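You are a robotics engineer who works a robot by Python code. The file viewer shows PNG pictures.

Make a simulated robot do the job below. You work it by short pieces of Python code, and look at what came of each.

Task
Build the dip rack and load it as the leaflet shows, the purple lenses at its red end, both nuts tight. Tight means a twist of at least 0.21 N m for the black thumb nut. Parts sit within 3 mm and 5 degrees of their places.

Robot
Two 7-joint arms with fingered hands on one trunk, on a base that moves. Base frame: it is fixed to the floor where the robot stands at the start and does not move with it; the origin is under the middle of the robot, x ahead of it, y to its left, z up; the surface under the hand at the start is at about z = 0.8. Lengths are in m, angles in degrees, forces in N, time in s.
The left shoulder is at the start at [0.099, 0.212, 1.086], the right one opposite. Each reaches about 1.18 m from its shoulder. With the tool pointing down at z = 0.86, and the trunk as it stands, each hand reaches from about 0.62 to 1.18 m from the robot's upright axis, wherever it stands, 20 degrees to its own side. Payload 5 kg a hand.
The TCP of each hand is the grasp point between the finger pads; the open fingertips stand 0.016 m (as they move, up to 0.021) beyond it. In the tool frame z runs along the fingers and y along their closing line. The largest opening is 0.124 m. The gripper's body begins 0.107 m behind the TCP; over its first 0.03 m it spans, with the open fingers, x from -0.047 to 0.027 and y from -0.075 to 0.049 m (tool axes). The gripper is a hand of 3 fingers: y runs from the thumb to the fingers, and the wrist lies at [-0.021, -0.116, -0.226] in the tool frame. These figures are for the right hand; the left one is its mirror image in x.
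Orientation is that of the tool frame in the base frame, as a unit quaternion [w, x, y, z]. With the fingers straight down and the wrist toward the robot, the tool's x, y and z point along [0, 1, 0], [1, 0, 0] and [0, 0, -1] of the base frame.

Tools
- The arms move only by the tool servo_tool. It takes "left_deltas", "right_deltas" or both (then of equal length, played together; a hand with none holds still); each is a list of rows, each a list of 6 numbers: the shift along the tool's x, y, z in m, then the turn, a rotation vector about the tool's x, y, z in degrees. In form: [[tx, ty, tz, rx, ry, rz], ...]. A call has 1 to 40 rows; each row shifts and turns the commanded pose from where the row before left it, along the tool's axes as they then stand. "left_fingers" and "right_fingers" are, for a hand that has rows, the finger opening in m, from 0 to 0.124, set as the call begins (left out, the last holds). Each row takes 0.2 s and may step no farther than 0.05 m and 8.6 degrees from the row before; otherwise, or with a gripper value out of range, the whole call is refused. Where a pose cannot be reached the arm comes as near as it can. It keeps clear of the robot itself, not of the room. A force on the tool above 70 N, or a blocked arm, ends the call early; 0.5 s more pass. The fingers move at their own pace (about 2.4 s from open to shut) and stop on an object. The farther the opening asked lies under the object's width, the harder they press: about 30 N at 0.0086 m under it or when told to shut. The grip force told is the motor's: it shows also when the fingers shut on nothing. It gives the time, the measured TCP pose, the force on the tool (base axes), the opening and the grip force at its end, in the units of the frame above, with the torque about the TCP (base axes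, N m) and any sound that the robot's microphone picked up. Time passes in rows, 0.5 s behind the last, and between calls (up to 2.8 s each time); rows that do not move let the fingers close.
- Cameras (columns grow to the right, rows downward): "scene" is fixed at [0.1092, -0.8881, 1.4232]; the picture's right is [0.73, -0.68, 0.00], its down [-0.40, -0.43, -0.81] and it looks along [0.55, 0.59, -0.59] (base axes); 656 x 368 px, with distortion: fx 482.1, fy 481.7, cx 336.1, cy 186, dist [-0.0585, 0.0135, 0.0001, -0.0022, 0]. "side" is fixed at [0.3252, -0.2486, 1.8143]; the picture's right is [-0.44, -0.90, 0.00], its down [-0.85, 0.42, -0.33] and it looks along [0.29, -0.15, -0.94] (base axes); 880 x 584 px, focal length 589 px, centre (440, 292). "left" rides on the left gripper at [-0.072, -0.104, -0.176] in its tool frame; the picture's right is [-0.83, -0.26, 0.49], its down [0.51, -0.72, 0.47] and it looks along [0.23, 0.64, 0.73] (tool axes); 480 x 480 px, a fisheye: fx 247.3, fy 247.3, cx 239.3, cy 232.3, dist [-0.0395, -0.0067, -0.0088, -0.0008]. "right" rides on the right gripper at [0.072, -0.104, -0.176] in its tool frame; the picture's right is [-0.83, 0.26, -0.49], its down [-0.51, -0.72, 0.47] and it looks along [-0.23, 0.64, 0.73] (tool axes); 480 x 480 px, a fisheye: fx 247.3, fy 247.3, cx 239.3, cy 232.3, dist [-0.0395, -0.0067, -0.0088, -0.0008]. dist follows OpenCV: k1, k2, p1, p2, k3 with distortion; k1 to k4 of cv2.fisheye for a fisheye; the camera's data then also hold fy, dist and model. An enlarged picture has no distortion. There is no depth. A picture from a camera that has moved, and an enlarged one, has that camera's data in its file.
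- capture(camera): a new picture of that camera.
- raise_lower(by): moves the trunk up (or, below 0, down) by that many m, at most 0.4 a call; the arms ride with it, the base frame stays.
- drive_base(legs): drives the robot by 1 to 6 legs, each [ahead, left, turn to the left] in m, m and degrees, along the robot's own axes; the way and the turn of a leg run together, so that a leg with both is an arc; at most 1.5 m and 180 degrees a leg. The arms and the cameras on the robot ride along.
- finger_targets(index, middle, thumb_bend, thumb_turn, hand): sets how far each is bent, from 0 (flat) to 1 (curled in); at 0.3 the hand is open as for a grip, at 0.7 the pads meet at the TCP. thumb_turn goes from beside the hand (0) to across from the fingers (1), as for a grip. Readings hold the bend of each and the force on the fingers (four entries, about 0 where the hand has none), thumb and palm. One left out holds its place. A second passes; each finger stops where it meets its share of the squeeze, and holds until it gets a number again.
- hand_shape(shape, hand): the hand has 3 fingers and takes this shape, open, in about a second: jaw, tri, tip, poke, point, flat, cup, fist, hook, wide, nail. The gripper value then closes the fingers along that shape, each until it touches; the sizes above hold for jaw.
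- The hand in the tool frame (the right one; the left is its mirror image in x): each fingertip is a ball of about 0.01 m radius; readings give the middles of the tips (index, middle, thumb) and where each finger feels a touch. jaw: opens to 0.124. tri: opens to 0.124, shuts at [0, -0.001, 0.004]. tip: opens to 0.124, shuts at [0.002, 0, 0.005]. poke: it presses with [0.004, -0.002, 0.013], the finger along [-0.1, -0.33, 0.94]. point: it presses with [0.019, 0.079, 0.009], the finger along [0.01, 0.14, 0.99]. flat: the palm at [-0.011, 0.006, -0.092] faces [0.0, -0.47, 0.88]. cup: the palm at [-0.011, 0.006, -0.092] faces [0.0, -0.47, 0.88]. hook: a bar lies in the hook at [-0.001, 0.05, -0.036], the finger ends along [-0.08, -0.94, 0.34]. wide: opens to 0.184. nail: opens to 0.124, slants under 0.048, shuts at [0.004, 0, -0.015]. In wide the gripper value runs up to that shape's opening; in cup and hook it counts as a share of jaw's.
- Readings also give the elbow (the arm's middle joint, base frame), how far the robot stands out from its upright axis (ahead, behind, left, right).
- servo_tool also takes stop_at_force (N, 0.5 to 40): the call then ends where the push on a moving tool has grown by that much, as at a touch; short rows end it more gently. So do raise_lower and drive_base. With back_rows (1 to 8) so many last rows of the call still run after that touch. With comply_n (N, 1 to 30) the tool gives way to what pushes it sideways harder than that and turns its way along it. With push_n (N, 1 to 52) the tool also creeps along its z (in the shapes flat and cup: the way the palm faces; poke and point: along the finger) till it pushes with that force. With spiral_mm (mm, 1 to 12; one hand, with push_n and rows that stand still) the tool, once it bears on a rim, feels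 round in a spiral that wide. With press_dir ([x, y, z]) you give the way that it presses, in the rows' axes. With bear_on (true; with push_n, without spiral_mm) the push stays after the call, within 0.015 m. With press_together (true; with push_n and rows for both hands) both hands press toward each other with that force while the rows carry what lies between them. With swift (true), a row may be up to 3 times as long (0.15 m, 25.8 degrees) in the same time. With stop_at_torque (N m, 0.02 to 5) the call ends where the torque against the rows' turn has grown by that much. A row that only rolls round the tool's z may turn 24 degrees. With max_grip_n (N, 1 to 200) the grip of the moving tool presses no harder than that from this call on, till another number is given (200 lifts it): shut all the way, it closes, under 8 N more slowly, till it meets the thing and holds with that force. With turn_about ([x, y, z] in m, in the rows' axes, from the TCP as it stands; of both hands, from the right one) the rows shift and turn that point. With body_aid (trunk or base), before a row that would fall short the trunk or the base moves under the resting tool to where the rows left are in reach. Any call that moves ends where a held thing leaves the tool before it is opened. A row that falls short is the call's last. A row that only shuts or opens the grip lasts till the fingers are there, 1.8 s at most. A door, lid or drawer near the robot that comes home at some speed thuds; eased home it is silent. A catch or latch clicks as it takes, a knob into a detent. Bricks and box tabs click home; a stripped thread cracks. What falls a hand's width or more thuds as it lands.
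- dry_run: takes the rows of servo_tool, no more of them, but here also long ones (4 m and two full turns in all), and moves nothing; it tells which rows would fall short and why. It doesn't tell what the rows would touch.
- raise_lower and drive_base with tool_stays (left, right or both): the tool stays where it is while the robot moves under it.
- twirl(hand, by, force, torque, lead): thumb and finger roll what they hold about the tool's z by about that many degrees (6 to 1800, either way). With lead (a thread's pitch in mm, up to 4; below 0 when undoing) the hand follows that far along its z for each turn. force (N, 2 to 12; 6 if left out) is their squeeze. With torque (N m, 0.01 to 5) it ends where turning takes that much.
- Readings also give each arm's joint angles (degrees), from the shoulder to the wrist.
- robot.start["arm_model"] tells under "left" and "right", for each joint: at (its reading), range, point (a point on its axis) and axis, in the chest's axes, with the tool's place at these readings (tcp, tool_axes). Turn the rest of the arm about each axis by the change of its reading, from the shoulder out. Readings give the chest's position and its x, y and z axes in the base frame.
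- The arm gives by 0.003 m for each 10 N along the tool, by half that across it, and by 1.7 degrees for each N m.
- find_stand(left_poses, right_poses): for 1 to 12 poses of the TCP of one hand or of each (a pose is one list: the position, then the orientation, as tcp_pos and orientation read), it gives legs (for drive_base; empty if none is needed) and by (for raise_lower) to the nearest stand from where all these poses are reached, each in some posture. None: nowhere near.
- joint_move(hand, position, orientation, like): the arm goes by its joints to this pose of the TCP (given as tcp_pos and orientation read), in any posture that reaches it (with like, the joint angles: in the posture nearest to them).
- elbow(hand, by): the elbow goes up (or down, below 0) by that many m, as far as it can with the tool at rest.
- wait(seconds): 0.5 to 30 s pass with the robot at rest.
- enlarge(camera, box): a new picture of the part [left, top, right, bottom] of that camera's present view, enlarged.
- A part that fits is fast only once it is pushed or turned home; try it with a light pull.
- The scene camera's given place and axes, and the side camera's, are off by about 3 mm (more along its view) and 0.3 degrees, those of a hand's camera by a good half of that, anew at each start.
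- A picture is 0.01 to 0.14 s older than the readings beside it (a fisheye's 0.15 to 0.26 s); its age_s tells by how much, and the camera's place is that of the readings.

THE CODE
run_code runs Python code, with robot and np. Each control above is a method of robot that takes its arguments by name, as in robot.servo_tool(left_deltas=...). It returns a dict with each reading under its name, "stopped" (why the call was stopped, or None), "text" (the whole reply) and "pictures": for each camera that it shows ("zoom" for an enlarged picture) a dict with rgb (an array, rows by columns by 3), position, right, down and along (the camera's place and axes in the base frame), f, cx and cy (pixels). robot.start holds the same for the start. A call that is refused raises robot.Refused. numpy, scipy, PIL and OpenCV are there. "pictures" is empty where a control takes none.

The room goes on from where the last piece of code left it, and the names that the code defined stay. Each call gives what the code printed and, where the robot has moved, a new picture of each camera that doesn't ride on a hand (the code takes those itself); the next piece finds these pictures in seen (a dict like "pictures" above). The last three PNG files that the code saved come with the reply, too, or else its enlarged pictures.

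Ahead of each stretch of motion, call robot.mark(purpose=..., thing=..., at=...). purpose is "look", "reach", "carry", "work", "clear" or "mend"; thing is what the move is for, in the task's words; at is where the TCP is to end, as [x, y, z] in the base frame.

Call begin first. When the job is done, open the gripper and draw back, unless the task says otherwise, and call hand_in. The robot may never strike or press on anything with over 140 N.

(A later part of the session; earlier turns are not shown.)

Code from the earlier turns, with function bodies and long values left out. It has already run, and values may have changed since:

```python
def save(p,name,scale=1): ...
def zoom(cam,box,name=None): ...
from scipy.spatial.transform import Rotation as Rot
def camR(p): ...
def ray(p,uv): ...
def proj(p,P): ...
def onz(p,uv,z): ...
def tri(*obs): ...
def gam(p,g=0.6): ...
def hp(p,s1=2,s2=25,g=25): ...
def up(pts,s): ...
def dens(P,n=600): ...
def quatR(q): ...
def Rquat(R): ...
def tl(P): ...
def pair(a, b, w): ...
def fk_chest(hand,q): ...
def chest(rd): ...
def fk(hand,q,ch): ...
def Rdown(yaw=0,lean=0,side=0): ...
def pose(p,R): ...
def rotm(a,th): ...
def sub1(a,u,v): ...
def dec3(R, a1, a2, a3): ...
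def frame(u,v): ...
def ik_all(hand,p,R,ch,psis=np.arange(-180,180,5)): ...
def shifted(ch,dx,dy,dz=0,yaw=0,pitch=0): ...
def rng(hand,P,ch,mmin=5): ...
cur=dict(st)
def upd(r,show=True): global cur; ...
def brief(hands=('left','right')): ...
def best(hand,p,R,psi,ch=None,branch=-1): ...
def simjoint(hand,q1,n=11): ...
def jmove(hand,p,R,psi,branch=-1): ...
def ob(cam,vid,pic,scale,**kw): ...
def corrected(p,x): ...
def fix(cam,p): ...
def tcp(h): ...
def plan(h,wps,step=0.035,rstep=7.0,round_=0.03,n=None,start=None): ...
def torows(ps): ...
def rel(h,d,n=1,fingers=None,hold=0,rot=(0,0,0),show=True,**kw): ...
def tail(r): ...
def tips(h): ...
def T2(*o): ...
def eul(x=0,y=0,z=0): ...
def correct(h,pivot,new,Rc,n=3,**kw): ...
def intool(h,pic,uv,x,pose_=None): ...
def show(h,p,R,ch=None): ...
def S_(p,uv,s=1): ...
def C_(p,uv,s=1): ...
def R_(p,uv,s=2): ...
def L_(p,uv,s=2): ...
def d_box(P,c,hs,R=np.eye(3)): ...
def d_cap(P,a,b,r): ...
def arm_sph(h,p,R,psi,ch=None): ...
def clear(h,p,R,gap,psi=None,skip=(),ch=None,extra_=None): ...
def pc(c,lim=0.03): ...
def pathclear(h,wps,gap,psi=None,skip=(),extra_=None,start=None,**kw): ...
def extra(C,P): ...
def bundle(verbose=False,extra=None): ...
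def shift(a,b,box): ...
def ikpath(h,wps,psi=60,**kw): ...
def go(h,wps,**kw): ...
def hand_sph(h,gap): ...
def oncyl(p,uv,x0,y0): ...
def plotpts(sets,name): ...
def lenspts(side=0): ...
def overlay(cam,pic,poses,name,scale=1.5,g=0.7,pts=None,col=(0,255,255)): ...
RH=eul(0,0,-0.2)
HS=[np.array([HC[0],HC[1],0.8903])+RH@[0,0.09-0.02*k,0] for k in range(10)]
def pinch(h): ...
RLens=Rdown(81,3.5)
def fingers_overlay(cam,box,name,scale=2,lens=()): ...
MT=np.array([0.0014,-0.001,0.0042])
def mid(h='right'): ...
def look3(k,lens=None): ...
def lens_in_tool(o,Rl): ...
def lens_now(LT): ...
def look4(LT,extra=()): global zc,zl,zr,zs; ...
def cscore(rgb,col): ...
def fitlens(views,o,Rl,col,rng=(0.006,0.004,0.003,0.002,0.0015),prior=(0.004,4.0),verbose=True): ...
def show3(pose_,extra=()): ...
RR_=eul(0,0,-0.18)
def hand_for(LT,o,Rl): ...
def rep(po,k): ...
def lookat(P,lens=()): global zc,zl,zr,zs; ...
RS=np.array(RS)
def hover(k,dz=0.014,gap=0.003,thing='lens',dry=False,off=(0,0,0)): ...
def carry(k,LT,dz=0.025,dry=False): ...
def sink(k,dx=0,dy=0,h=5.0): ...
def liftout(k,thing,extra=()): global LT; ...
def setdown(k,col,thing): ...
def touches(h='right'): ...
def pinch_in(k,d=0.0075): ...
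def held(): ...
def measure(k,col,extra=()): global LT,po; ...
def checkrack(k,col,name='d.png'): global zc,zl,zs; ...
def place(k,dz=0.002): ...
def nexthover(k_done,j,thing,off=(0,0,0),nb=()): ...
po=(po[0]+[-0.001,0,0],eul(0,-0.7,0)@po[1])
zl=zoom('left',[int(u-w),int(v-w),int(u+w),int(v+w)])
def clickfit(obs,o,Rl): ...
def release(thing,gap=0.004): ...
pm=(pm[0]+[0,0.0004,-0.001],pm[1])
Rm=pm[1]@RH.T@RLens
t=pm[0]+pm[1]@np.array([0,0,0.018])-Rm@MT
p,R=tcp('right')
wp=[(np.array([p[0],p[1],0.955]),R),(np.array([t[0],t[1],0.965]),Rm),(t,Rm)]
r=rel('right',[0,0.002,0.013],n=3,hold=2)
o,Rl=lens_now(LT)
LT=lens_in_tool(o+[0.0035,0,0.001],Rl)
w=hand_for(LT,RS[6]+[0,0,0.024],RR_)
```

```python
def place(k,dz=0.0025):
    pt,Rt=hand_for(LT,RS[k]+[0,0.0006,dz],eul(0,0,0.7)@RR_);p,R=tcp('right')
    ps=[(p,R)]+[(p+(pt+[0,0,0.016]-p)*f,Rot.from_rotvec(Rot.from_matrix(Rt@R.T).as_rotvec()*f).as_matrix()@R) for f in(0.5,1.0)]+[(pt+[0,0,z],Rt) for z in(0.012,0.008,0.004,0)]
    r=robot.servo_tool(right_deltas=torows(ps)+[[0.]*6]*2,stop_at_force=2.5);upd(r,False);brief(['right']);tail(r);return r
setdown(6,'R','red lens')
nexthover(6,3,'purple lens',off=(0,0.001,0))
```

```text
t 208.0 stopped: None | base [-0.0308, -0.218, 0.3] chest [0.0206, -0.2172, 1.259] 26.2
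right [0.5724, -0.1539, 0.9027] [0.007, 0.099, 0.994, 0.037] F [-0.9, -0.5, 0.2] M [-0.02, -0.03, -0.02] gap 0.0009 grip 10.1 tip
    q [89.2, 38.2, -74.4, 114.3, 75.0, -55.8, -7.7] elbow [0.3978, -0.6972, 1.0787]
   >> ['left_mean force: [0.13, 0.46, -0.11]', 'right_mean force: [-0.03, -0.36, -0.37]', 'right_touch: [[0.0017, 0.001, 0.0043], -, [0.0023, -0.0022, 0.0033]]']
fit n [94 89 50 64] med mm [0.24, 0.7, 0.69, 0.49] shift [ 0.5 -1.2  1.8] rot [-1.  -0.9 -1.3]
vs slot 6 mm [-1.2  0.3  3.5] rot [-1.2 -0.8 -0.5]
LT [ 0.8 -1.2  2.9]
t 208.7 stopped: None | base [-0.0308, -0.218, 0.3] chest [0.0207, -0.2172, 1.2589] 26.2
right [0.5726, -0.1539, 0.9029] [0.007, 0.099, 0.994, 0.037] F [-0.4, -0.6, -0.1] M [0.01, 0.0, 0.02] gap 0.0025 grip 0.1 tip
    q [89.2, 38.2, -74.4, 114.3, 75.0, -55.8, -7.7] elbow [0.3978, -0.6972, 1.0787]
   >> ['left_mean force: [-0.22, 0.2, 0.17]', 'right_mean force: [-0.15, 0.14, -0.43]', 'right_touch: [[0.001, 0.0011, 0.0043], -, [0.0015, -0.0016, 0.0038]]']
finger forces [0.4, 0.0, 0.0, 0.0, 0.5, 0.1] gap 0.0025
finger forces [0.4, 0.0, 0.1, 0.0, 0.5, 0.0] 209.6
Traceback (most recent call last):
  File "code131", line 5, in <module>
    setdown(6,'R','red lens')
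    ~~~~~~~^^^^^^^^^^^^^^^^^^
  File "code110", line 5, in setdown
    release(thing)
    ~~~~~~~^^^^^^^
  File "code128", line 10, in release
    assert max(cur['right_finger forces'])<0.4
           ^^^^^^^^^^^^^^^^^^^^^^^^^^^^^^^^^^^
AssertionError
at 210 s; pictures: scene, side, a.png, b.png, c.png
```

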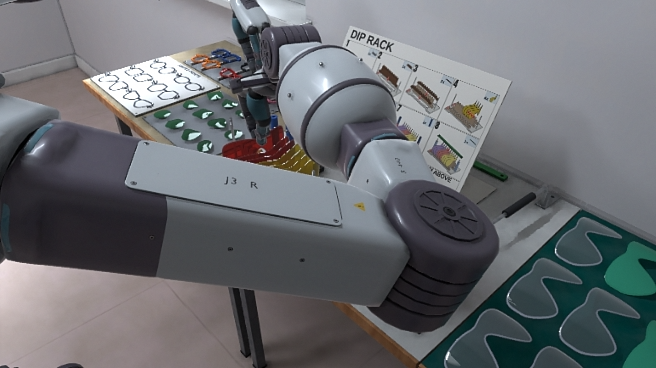

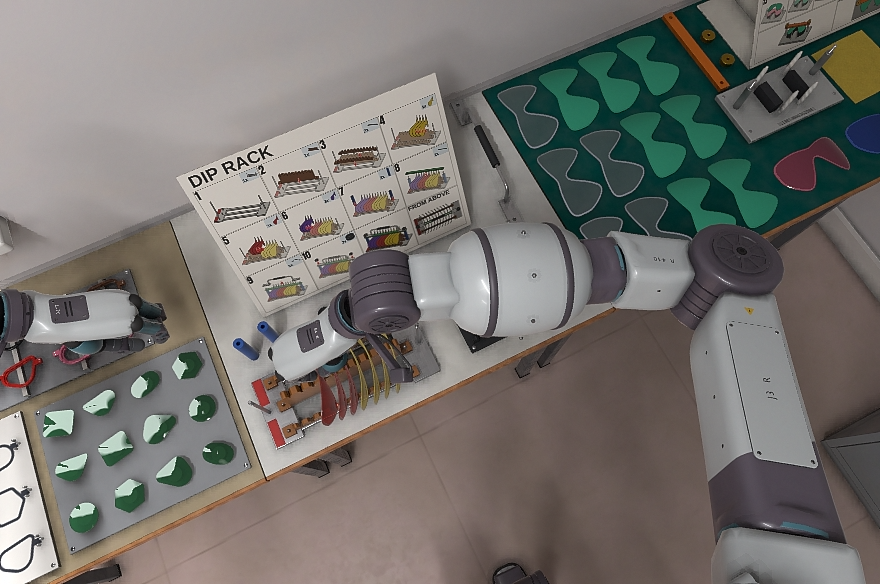

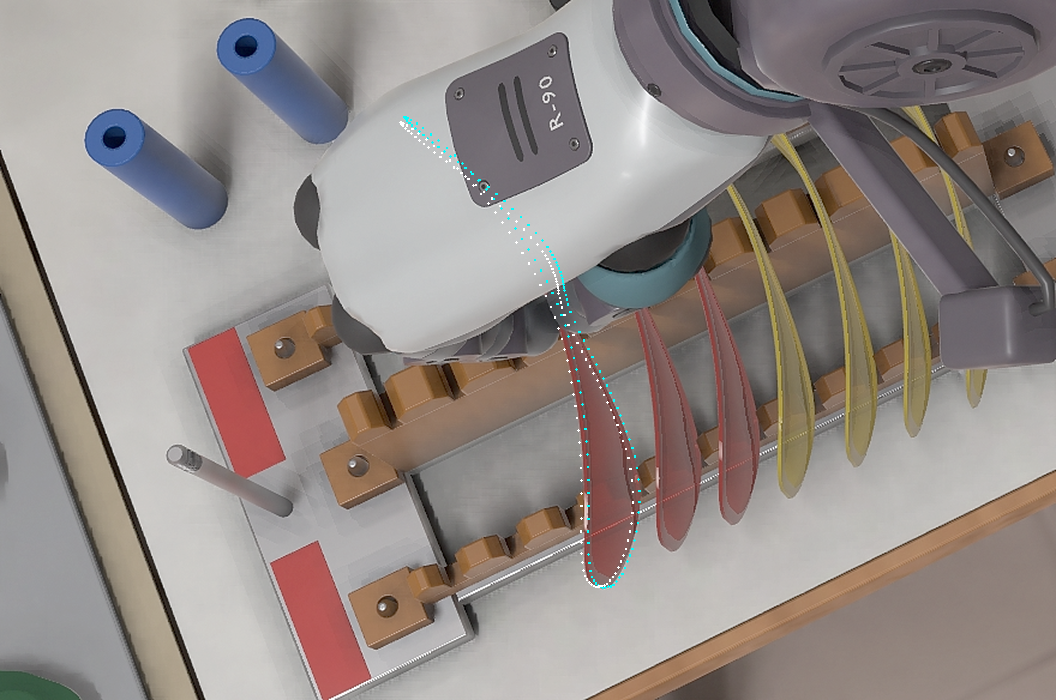

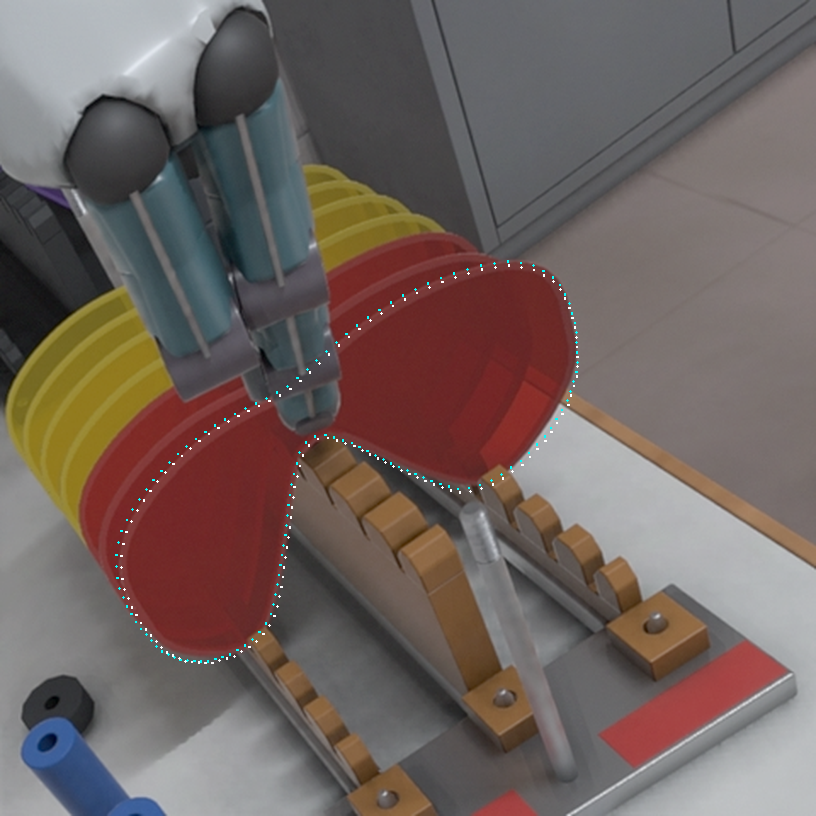

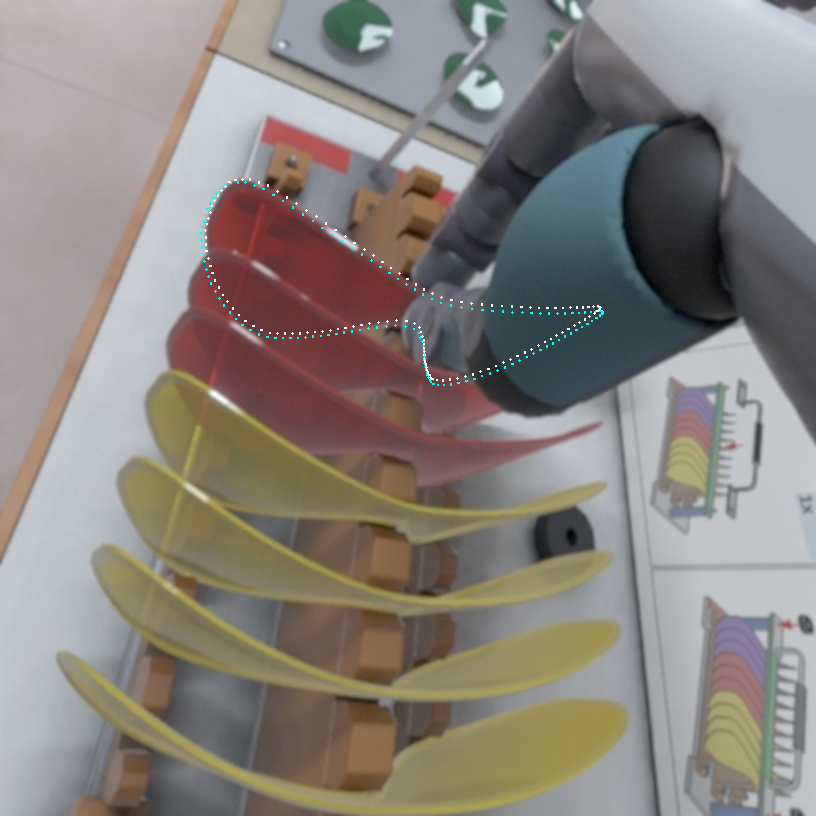

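```python
robot.mark(purpose='mend',thing='red lens',at=(RS[6]+[0,0,0.006]).tolist())
r=robot.servo_tool(right_deltas=[[0.]*6]*2,right_fingers=0.0,max_grip_n=10);upd(r,False);brief(['right']);tail(r);tips('right');held()
measure(6,'R')
```

```text
t 210.8 stopped: None | base [-0.0308, -0.218, 0.3] chest [0.0207, -0.2172, 1.2589] 26.2
right [0.5718, -0.1539, 0.922] [0.007, 0.099, 0.994, 0.037] F [0.1, 0.2, 0.4] M [-0.01, 0.02, 0.01] gap 0.004 grip 9.6 tip
    q [90.4, 38.2, -73.5, 114.9, 76.1, -57.1, -7.1] elbow [0.4017, -0.6969, 1.0895]
   >> ['left_mean force: [-0.01, 0.2, 0.18]', 'right_mean force: [-0.15, -0.11, -0.14]', 'right_touch: [[0.0019, 0.0013, 0.0039], -, [0.0021, -0.0008, 0.0053]]']
right tips tool [[0.0045, 0.0075, 0.0033], [-0.0122, -0.005, -0.068], [0.0005, -0.0099, 0.0029]] 
   base [[0.5689, -0.1454, 0.9192], [0.5813, -0.1661, 0.9895], [0.5694, -0.1633, 0.9184]] forces [6.6, 0.1, 0.1, 0.0, 6.5, 0.1]
fit n [81 32 62 77] med mm [0.25, 0.62, 0.47, 0.35] shift [ 1. -0. -1.] rot [-5.9  3.1 -0.6]
vs slot 6 mm [-0.8  0.2 21.7] rot [-7.   2.3 -1. ]
LT [-0.2 -1.1  4. ]
at 211 s; pictures: scene, side, a.png, b.png, c.png
```

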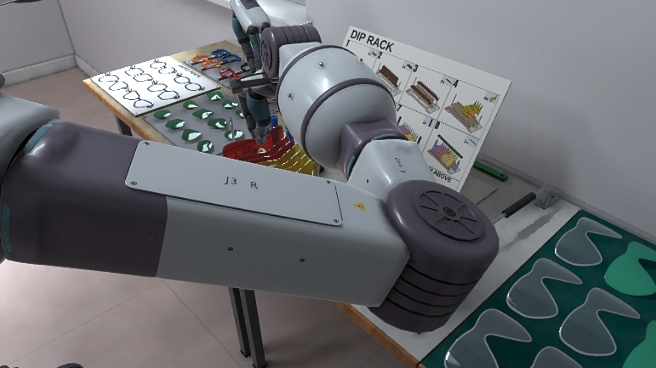

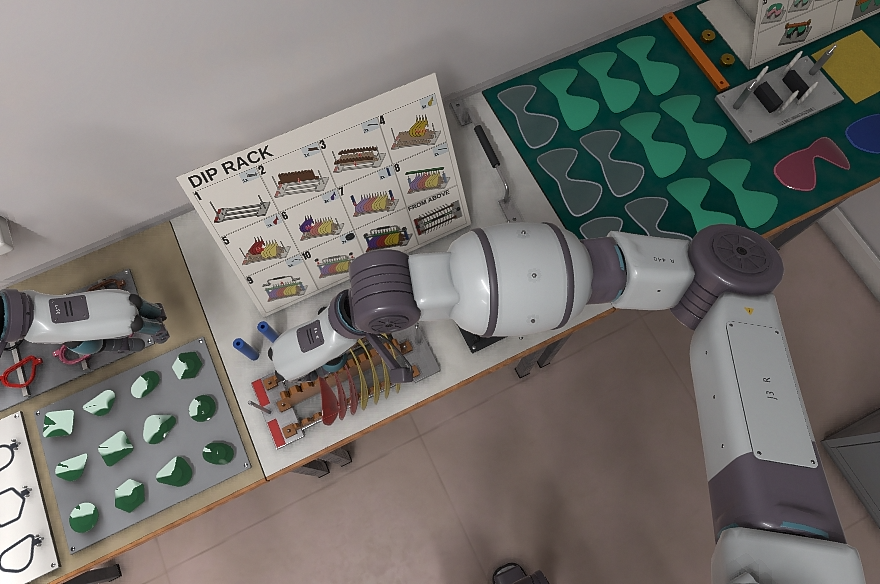

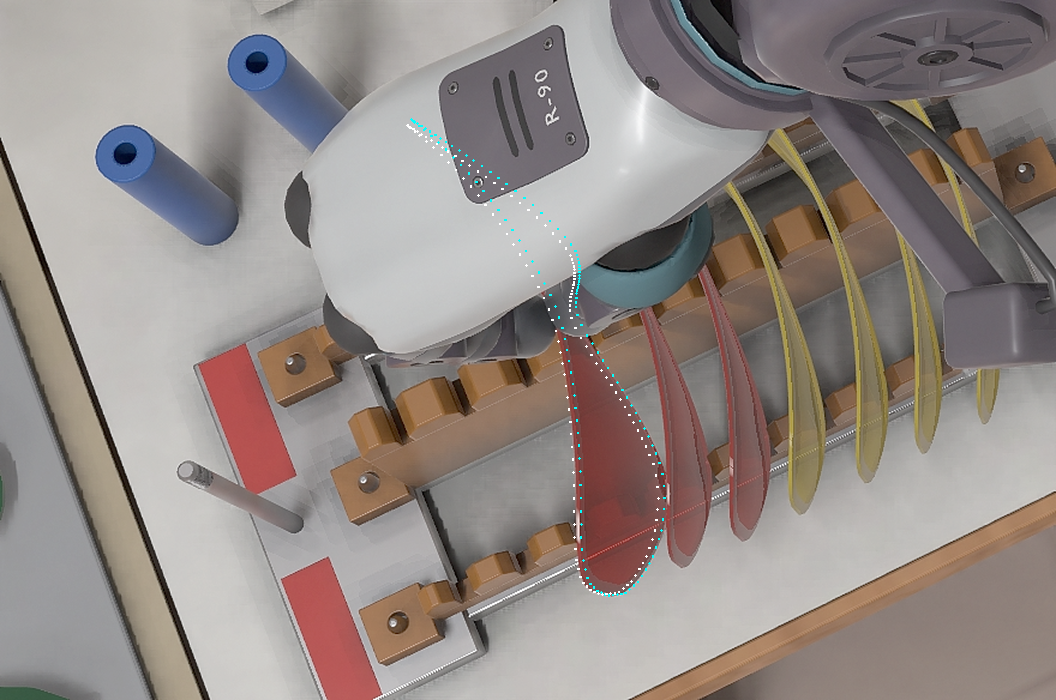

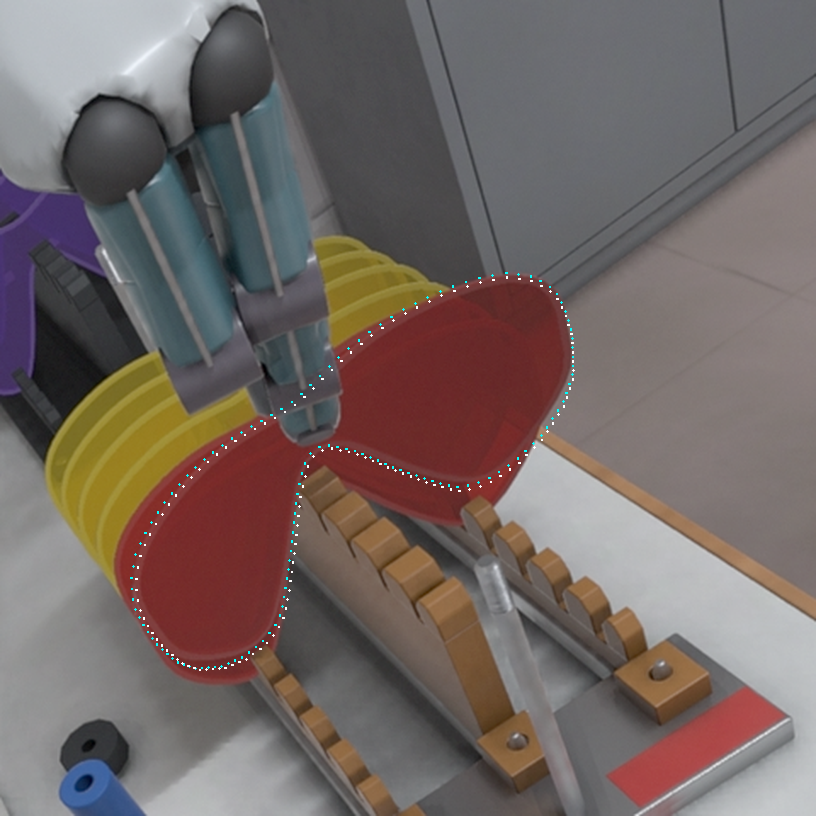

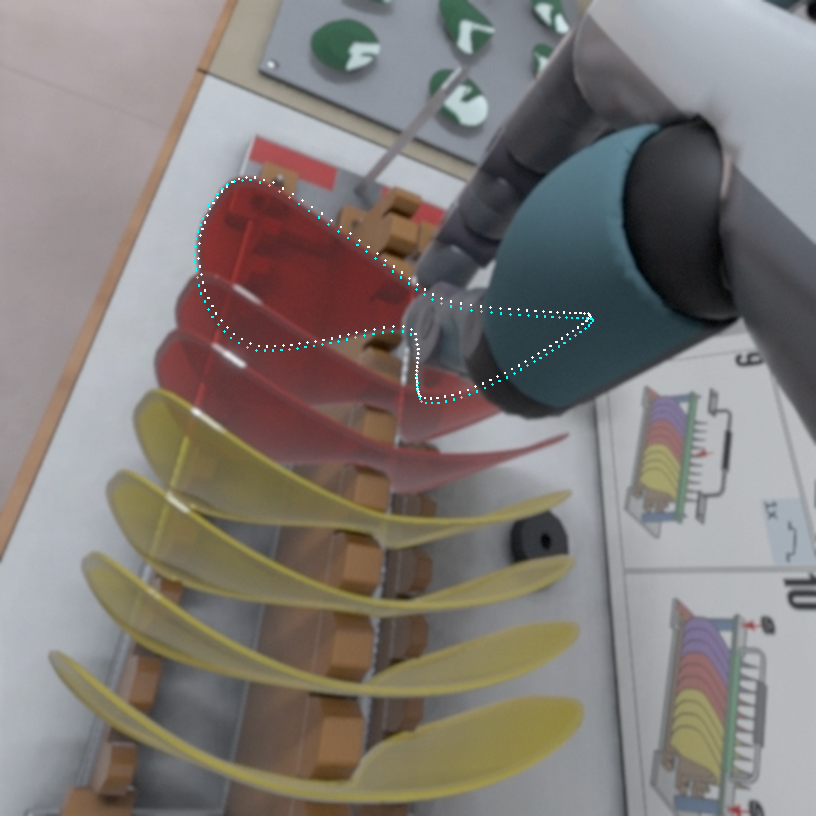

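```python
w=hand_for(LT,RS[6]+[0,0.0005,0.019],eul(0,0,0.5)@RR_)
go('right',[w],n=3,hold=2);held()
measure(6,'R')
```

```text
t 211.8 stopped: None | base [-0.0308, -0.2179, 0.3] chest [0.0206, -0.2172, 1.259] 26.2
right [0.5727, -0.1549, 0.922] [0.022, 0.086, 0.991, 0.1] F [0.3, -0.4, -0.2] M [0.01, 0.01, 0.0] gap 0.004 grip 10.0 tip
    q [86.5, 41.0, -71.4, 116.0, 77.7, -49.7, -13.1] elbow [0.3782, -0.7164, 1.0714]
   >> ['left_mean force: [0.26, -0.02, -0.04]', 'right_mean force: [-0.26, -0.08, 0.2]', 'right_touch: [[0.0017, 0.0019, 0.0045], -, [0.0011, -0.0008, 0.0052]]']
fit n [91 32 50 90] med mm [0.21, 0.47, 0.62, 0.47] shift [-0.5  0.8 -1.2] rot [-1.2  0.3  0.5]
vs slot 6 mm [-0.2  0.5 20.4] rot [-1.2  0.   0.8]
LT [ 0.5 -0.7  5.3]
at 212 s; pictures: scene, side, a.png, b.png, c.png
```

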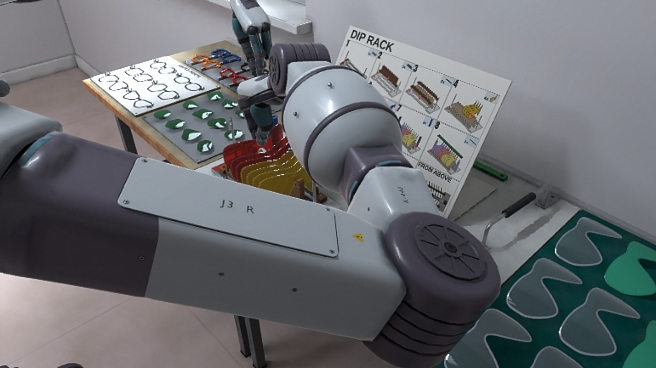

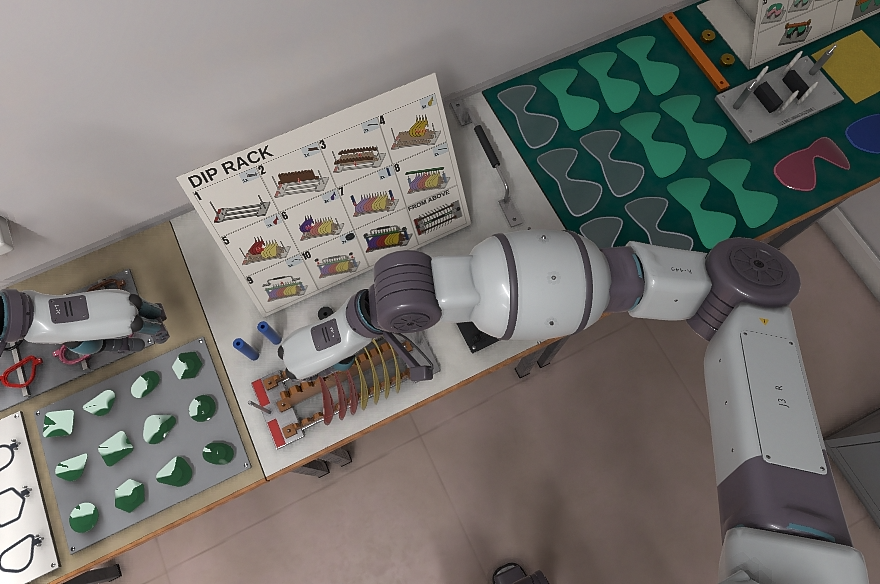

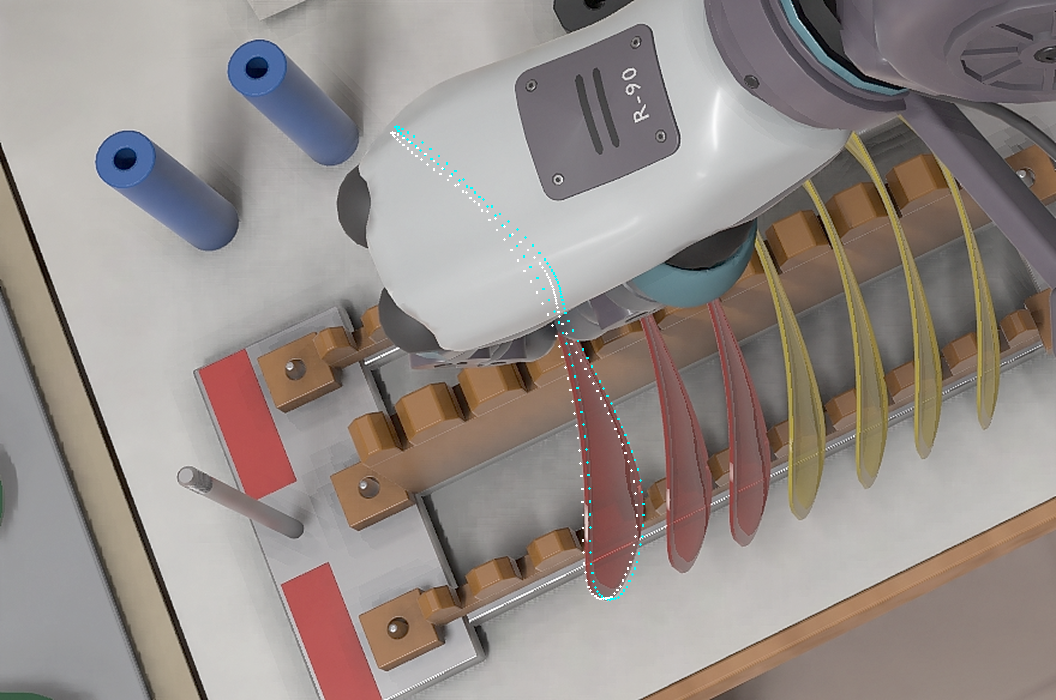

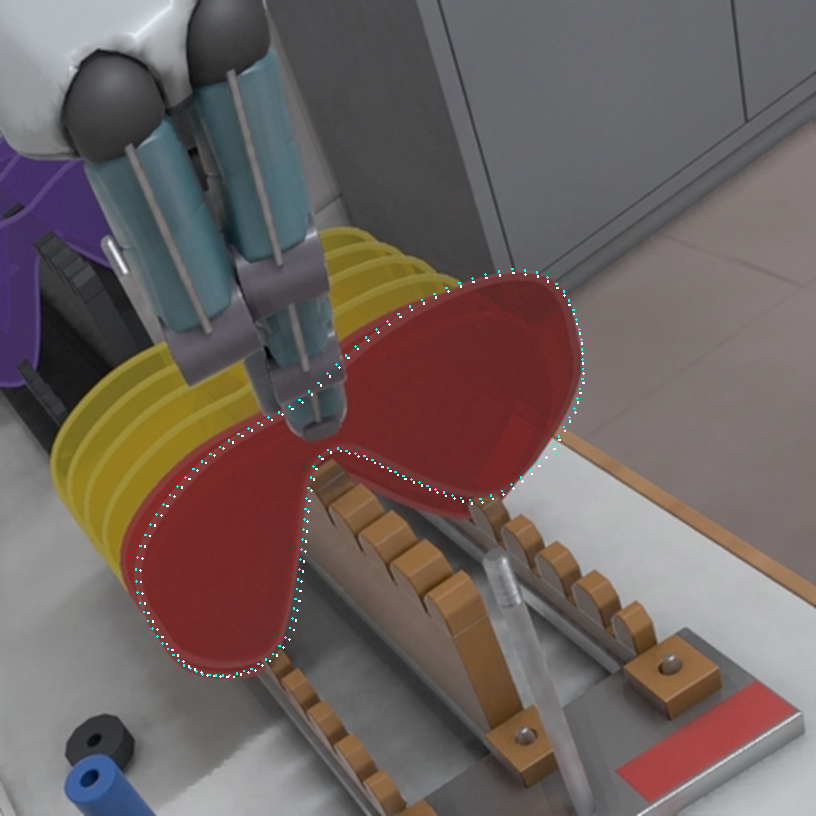

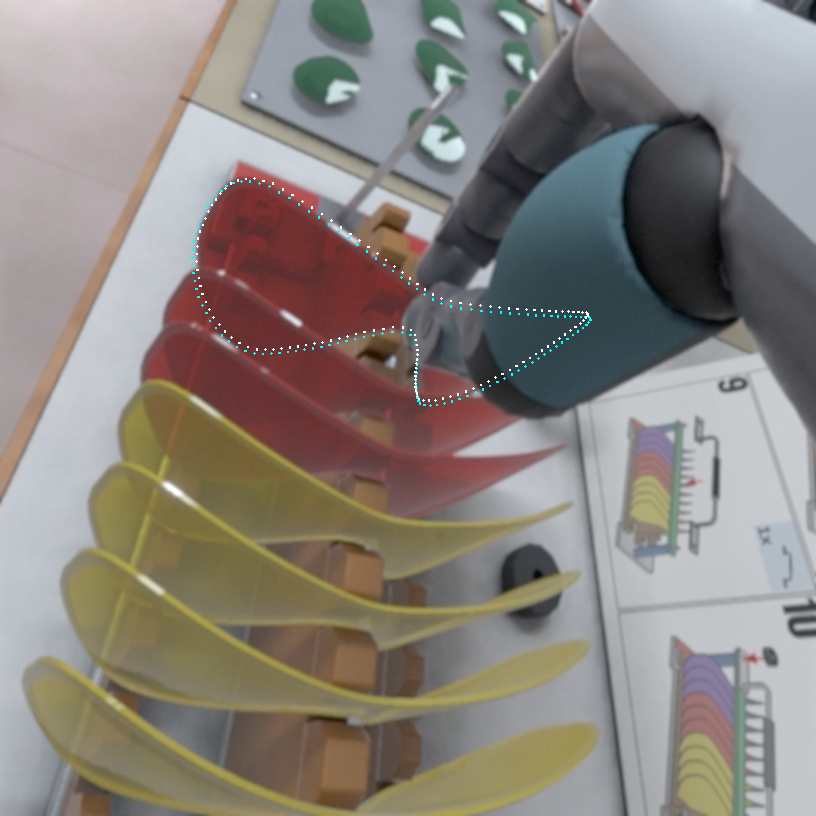

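```python
def place(k,dz=0.0025):
    pt,Rt=hand_for(LT,RS[k]+[0,0.0006,dz],eul(0,0,0.7)@RR_);p,R=tcp('right');z0=min(0.016,p[2]-pt[2]-0.002)
    ps=[(p,R)]+[(p+(pt+[0,0,z0]-p)*f,Rot.from_rotvec(Rot.from_matrix(Rt@R.T).as_rotvec()*f).as_matrix()@R) for f in(0.5,1.0)]+[(pt+[0,0,z0*z],Rt) for z in(0.75,0.5,0.25,0)]
    r=robot.servo_tool(right_deltas=torows(ps)+[[0.]*6]*2,stop_at_force=2.5);upd(r,False);brief(['right']);tail(r);return r
place(6,0.0045);measure(6,'R')
e=(po[0]-RS[6])*1000
assert abs(e[0])<2.5 and abs(e[1])<2.5 and e[2]<6.5, e
r=robot.servo_tool(right_deltas=[[0.]*6]*2,right_fingers=0.0065);upd(r,False);brief(['right']);tail(r);tips('right')
lookat(RS[6],[(RS[6],RR_)])
```

```text
t 213.6 stopped: None | base [-0.0308, -0.218, 0.3] chest [0.0207, -0.2173, 1.2589] 26.2
right [0.5734, -0.1549, 0.9041] [0.018, 0.087, 0.99, 0.111] F [-0.2, -0.3, -0.6] M [-0.01, 0.04, 0.0] gap 0.004 grip 10.0 tip
    q [84.6, 41.2, -71.4, 115.1, 78.0, -47.8, -15.0] elbow [0.37, -0.7148, 1.0608]
   >> ['left_mean force: [-0.02, -0.12, -0.22]', 'right_mean force: [0.6, -0.2, -0.04]', 'right_touch: [[0.0024, 0.0011, 0.0041], -, [0.0025, -0.0022, 0.005]]']
fit n [95 84 39 74] med mm [0.35, 0.47, 1.33, 0.49] shift [-0.9 -0.4  1. ] rot [-1.5 -1.1 -1.7]
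vs slot 6 mm [-0.4  0.2  3.6] rot [-1.4 -0.8 -0.9]
LT [ 1.3 -1.   4.2]
t 214.3 stopped: None | base [-0.0308, -0.2179, 0.3] chest [0.0207, -0.2172, 1.2589] 26.2
right [0.5734, -0.1546, 0.9042] [0.018, 0.087, 0.99, 0.111] F [-0.2, 0.5, 0.9] M [-0.02, -0.02, 0.01] gap 0.0056 grip 0.2 tip
    q [84.6, 41.1, -71.4, 115.1, 78.0, -47.8, -15.0] elbow [0.37, -0.7148, 1.0608]
   >> ['left_mean force: [-0.05, -0.07, 0.2]', 'right_mean force: [-0.15, -0.35, -0.09]', 'right_touch: [[0.0022, 0.0003, 0.005], -, [0.0012, -0.006, 0.0049]]']
right tips tool [[0.004, 0.0091, 0.0044], [-0.0127, -0.0017, -0.0717], [-0.0003, -0.011, 0.0036]] 
   base [[0.5712, -0.1442, 0.9019], [0.5817, -0.174, 0.9739], [0.572, -0.1644, 0.8982]] forces [0.4, 0.1, 0.0, 0.0, 1.1, 0.0]
at 214 s; pictures: scene, side, a.png, b.png, c.png
```

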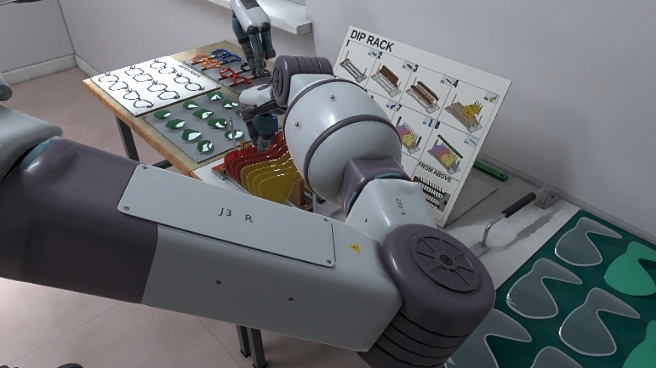

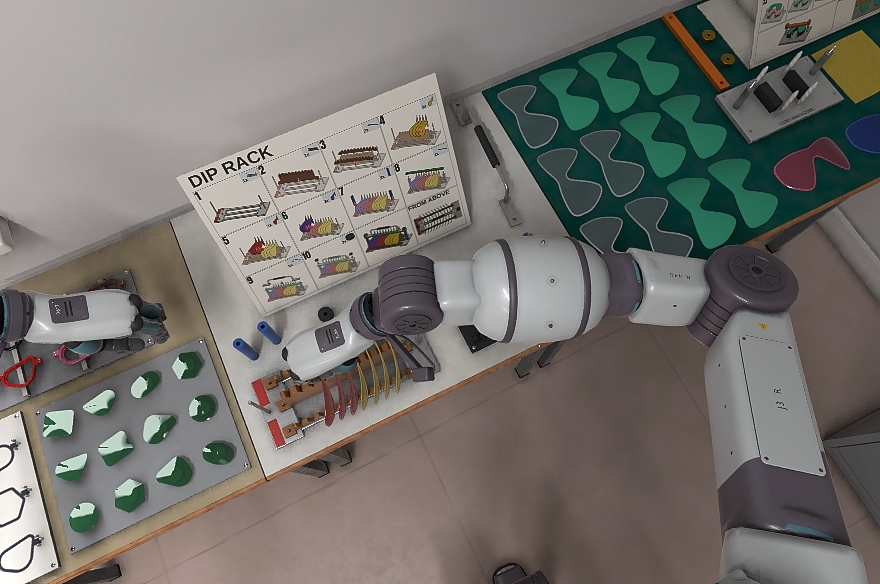

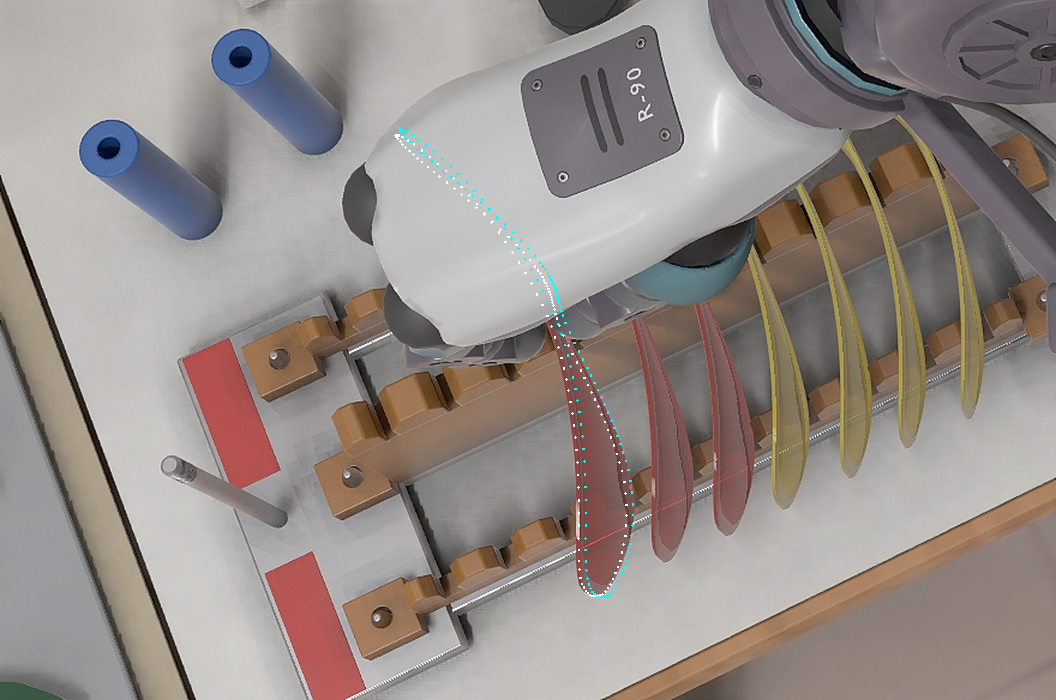

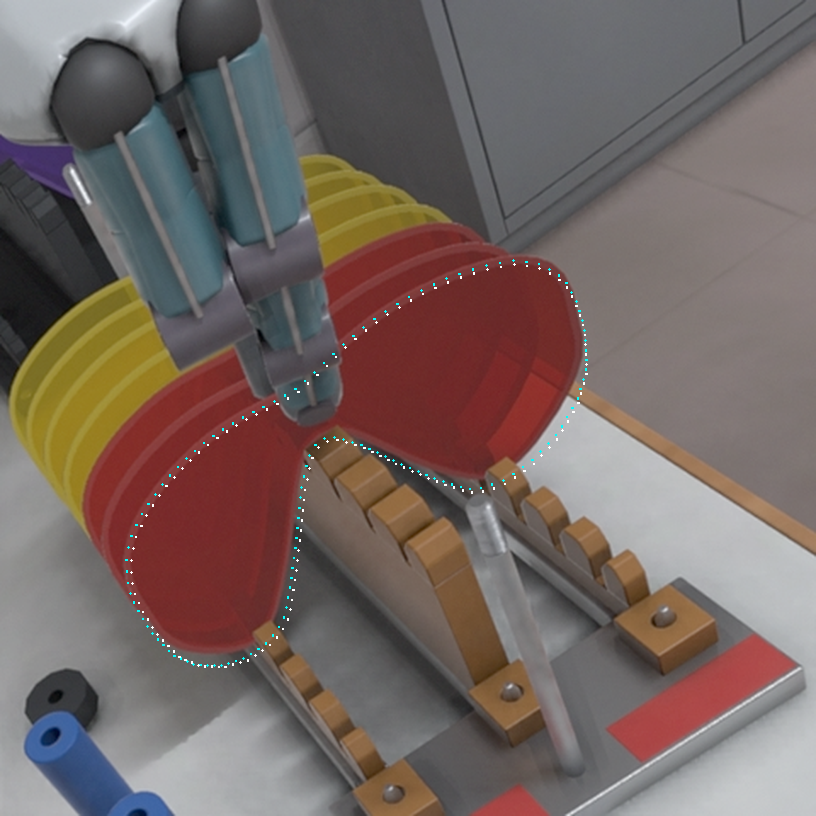

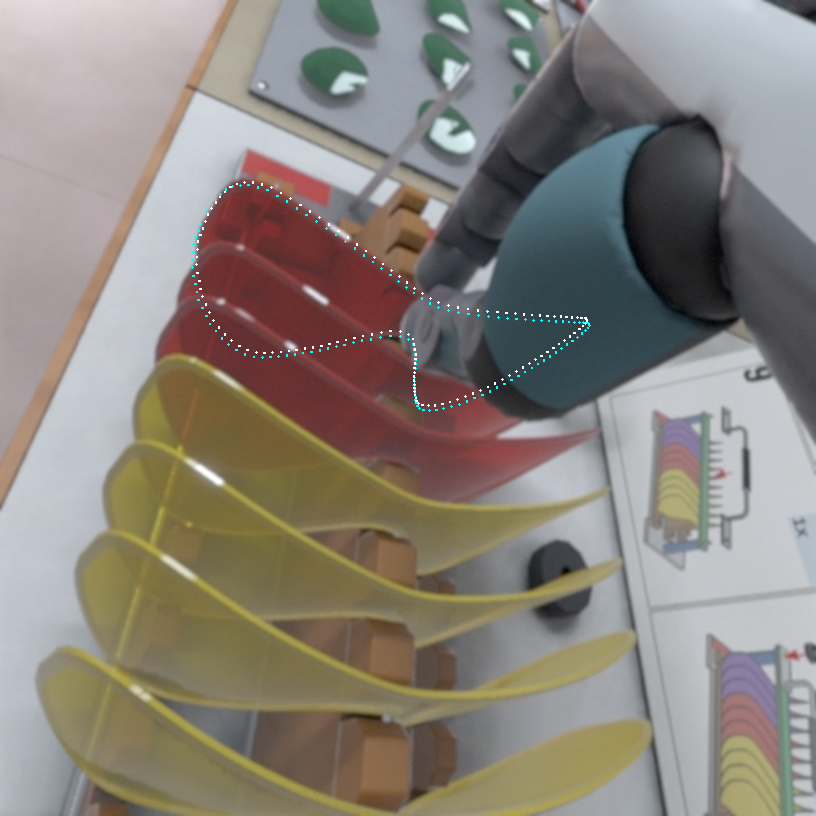

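```python
c=robot.capture(camera='right');print([k for k in c.keys()][:12], c.get('t'), c.get('right_fingertips'), c.get('right_finger forces'),c.get('right_finger_gap'))
r=rel('right',[0,0.001,0.001],n=1,fingers=0.0095,hold=2);tips('right')
```

```text
['stopped', 'text', 'taken', 'pictures'] None None None None
t 215.0 stopped: None | base [-0.0308, -0.2179, 0.3] chest [0.0216, -0.2161, 1.2591] 26.3
right [0.5721, -0.1543, 0.9066] [0.018, 0.087, 0.99, 0.111] F [-0.3, -0.6, -0.4] M [0.0, -0.01, 0.01] gap 0.0076 grip 0.1 tip
    q [85.5, 41.3, -72.1, 115.3, 78.1, -47.4, -14.5] elbow [0.373, -0.7182, 1.0655]
   >> ['left_mean force: [-0.18, -0.03, -0.21]', 'right_mean force: [-0.19, -0.28, -0.21]']
right tips tool [[0.0045, 0.0097, 0.0046], [-0.0127, -0.0017, -0.0717], [0.0001, -0.0132, 0.0037]] 
   base [[0.5696, -0.1432, 0.9042], [0.5804, -0.1737, 0.9763], [0.57, -0.1662, 0.9001]] forces [0.0, 0.1, 0.0, 0.0, 0.3, 0.1]
at 215 s; pictures: scene, side
```

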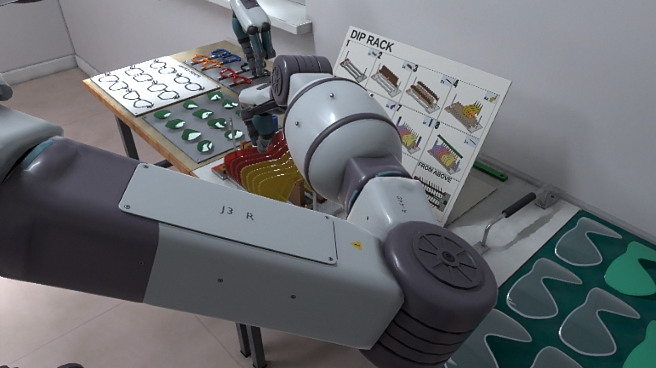

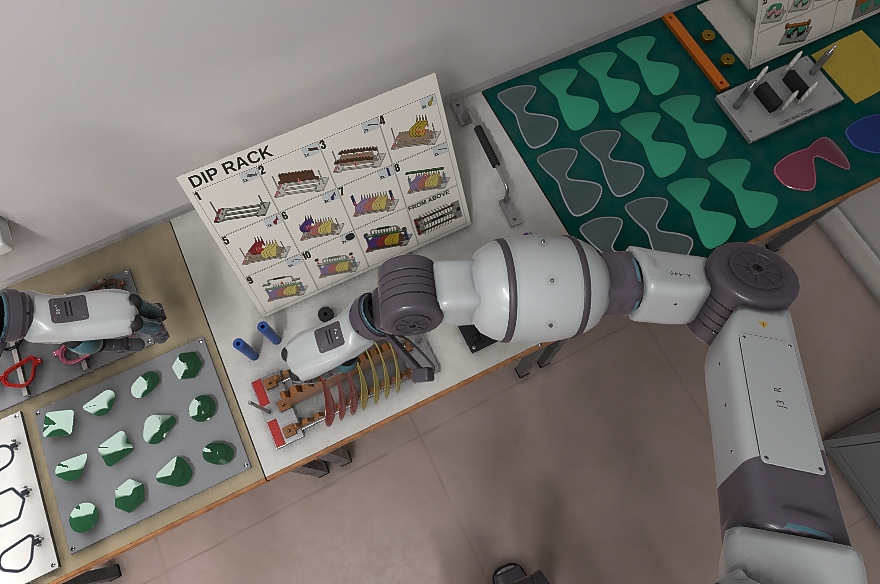

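```python
p,R=tcp('right')
robot.mark(purpose='clear',thing='red lens',at=(p+[0,0,0.02]).tolist())
r=robot.servo_tool(right_deltas=torows([(p,R),(p+[0,0,0.006],R),(p+[0,0,0.020],R)]));upd(r,False);tips('right')
assert max(cur['right_finger forces'])<0.3
q=checkrack(6,'R','a.png');overlay('left',zl,[(RS[6],RR_)],'b.png',1.7)
```

```text
right tips tool [[0.0032, 0.0147, 0.0049], [-0.0134, -0.0044, -0.0635], [-0.0006, -0.0152, 0.0036]] 
   base [[0.5739, -0.1382, 0.9247], [0.5833, -0.1742, 0.9874], [0.5725, -0.1678, 0.9194]] forces [0.0, 0.0, 0.0, 0.0, 0.1, 0.0]
fit n [101  98] med mm [0.16, 0.41] shift [ 0.7 -1.1  0.6] rot [-0.6  0.2  0.2]
vs slot 6 mm [ 0.7 -0.1  0.6] rot [-0.6  0.2  0.2]
at 216 s; pictures: scene, side, a.png, b.png
```

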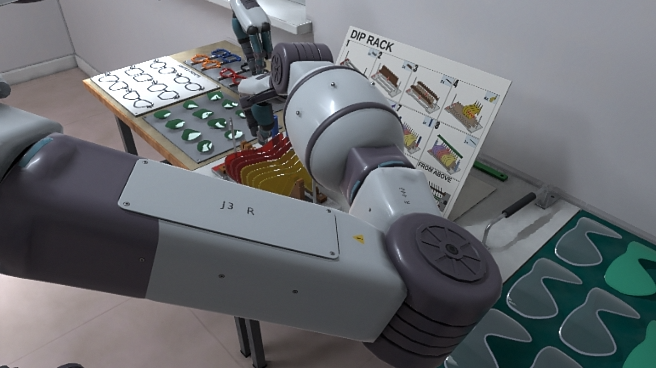

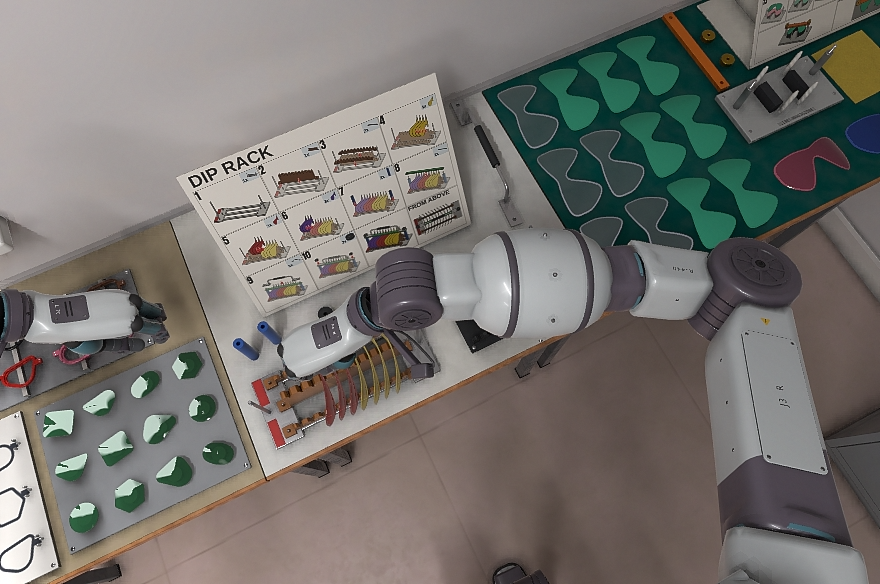

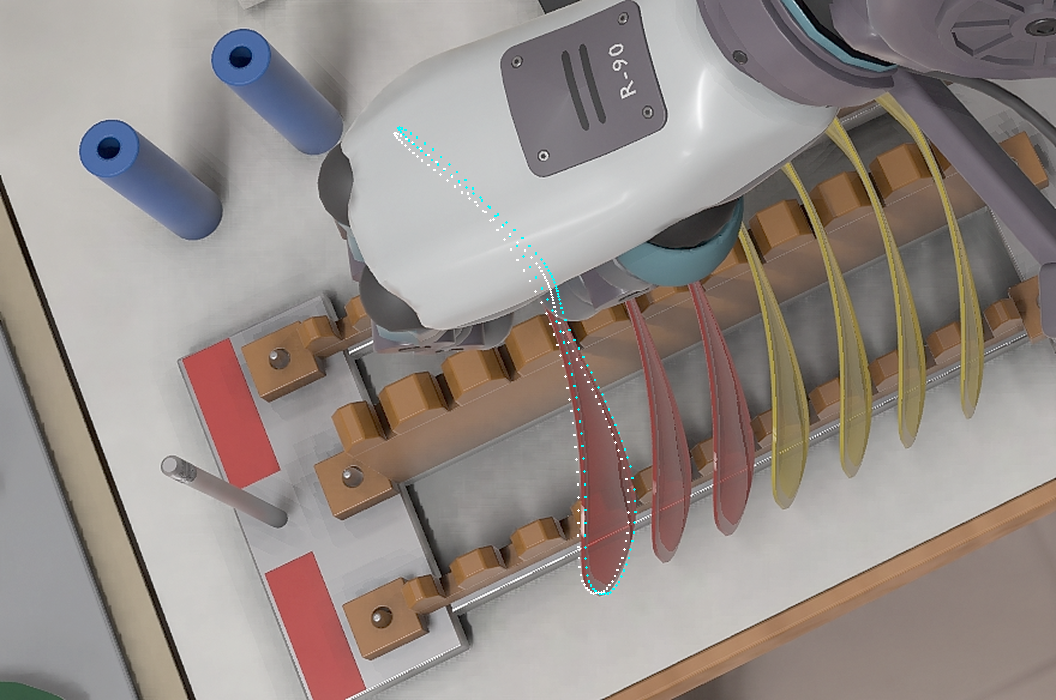

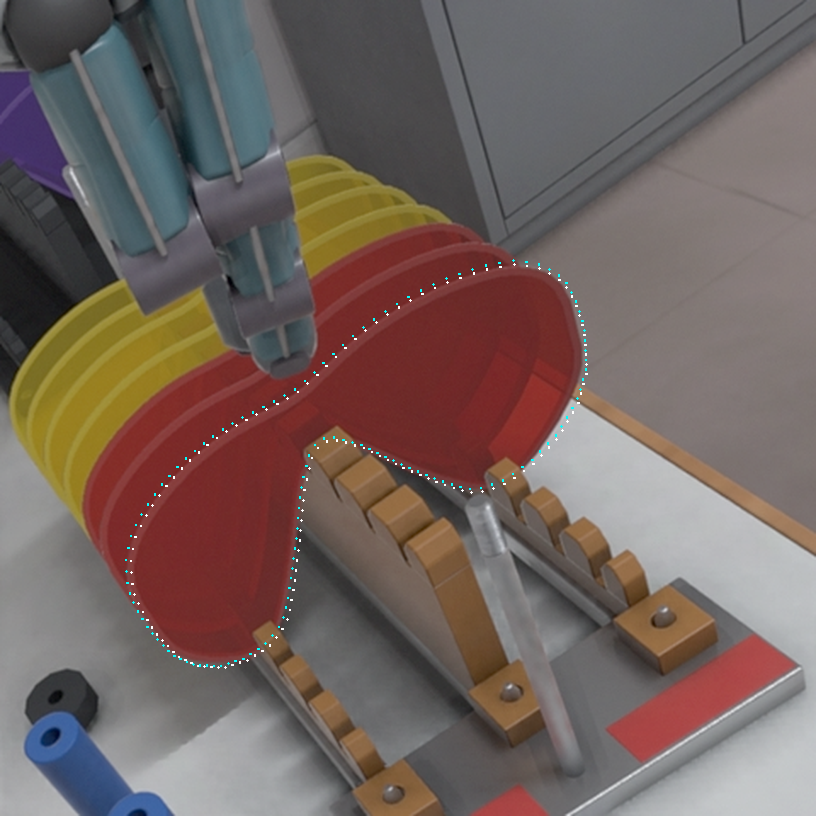

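```python
def release(thing):
    p,R=tcp('right')
    robot.mark(purpose='clear',thing=thing,at=(p+[0,0,0.02]).tolist())
    gap=round(max(0.0055,cur['right_finger_gap']+0.0052),4)
    for i in range(2):
        r=robot.servo_tool(right_deltas=[[0.]*6]*2,right_fingers=gap);upd(r,False);tail(r)
        print('asked',gap,'finger forces',cur['right_finger forces'],'gap',cur['right_finger_gap'],cur['right_fingertips'])
        if cur['right_finger forces'][0]<0.25: break
        gap+=0.003
    assert cur['right_finger forces'][0]<0.25
    p,R=tcp('right')
    r=robot.servo_tool(right_deltas=torows([(p,R),(p+[0,0,0.006],R),(p+[0,0,0.020],R)]));upd(r,False)
    print('finger forces',cur['right_finger forces'],cur['t'])
    assert max(cur['right_finger forces'])<0.3
hover(3,thing='purple lens',gap=0.0055,dz=0.015,off=(0,0.001,0))
e=(mid()-HS[3])*1000;print('mid-HS',e.round(1))
look3(3,[(HS[3],RH)])
```

```text
t 219.5 stopped: None | base [-0.0309, -0.218, 0.3] chest [0.0215, -0.2161, 1.2589] 26.3
right [0.5753, -0.4873, 0.9095] [0.005, 0.079, 0.996, 0.033] F [-0.5, 0.3, -0.6] M [0.03, 0.02, -0.03] gap 0.0065 grip 0.1 tip
    q [82.2, 70.3, -64.6, 110.9, 108.1, -58.7, -51.9] elbow [0.2076, -0.8677, 1.1537]
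   >> ['left_mean force: [-0.28, -0.38, -0.18]', 'right_mean force: [-0.12, 0.12, -0.11]']
mid-HS [-1.6  2.  14.9]
at 220 s; pictures: scene, side, a.png, b.png, c.png
```

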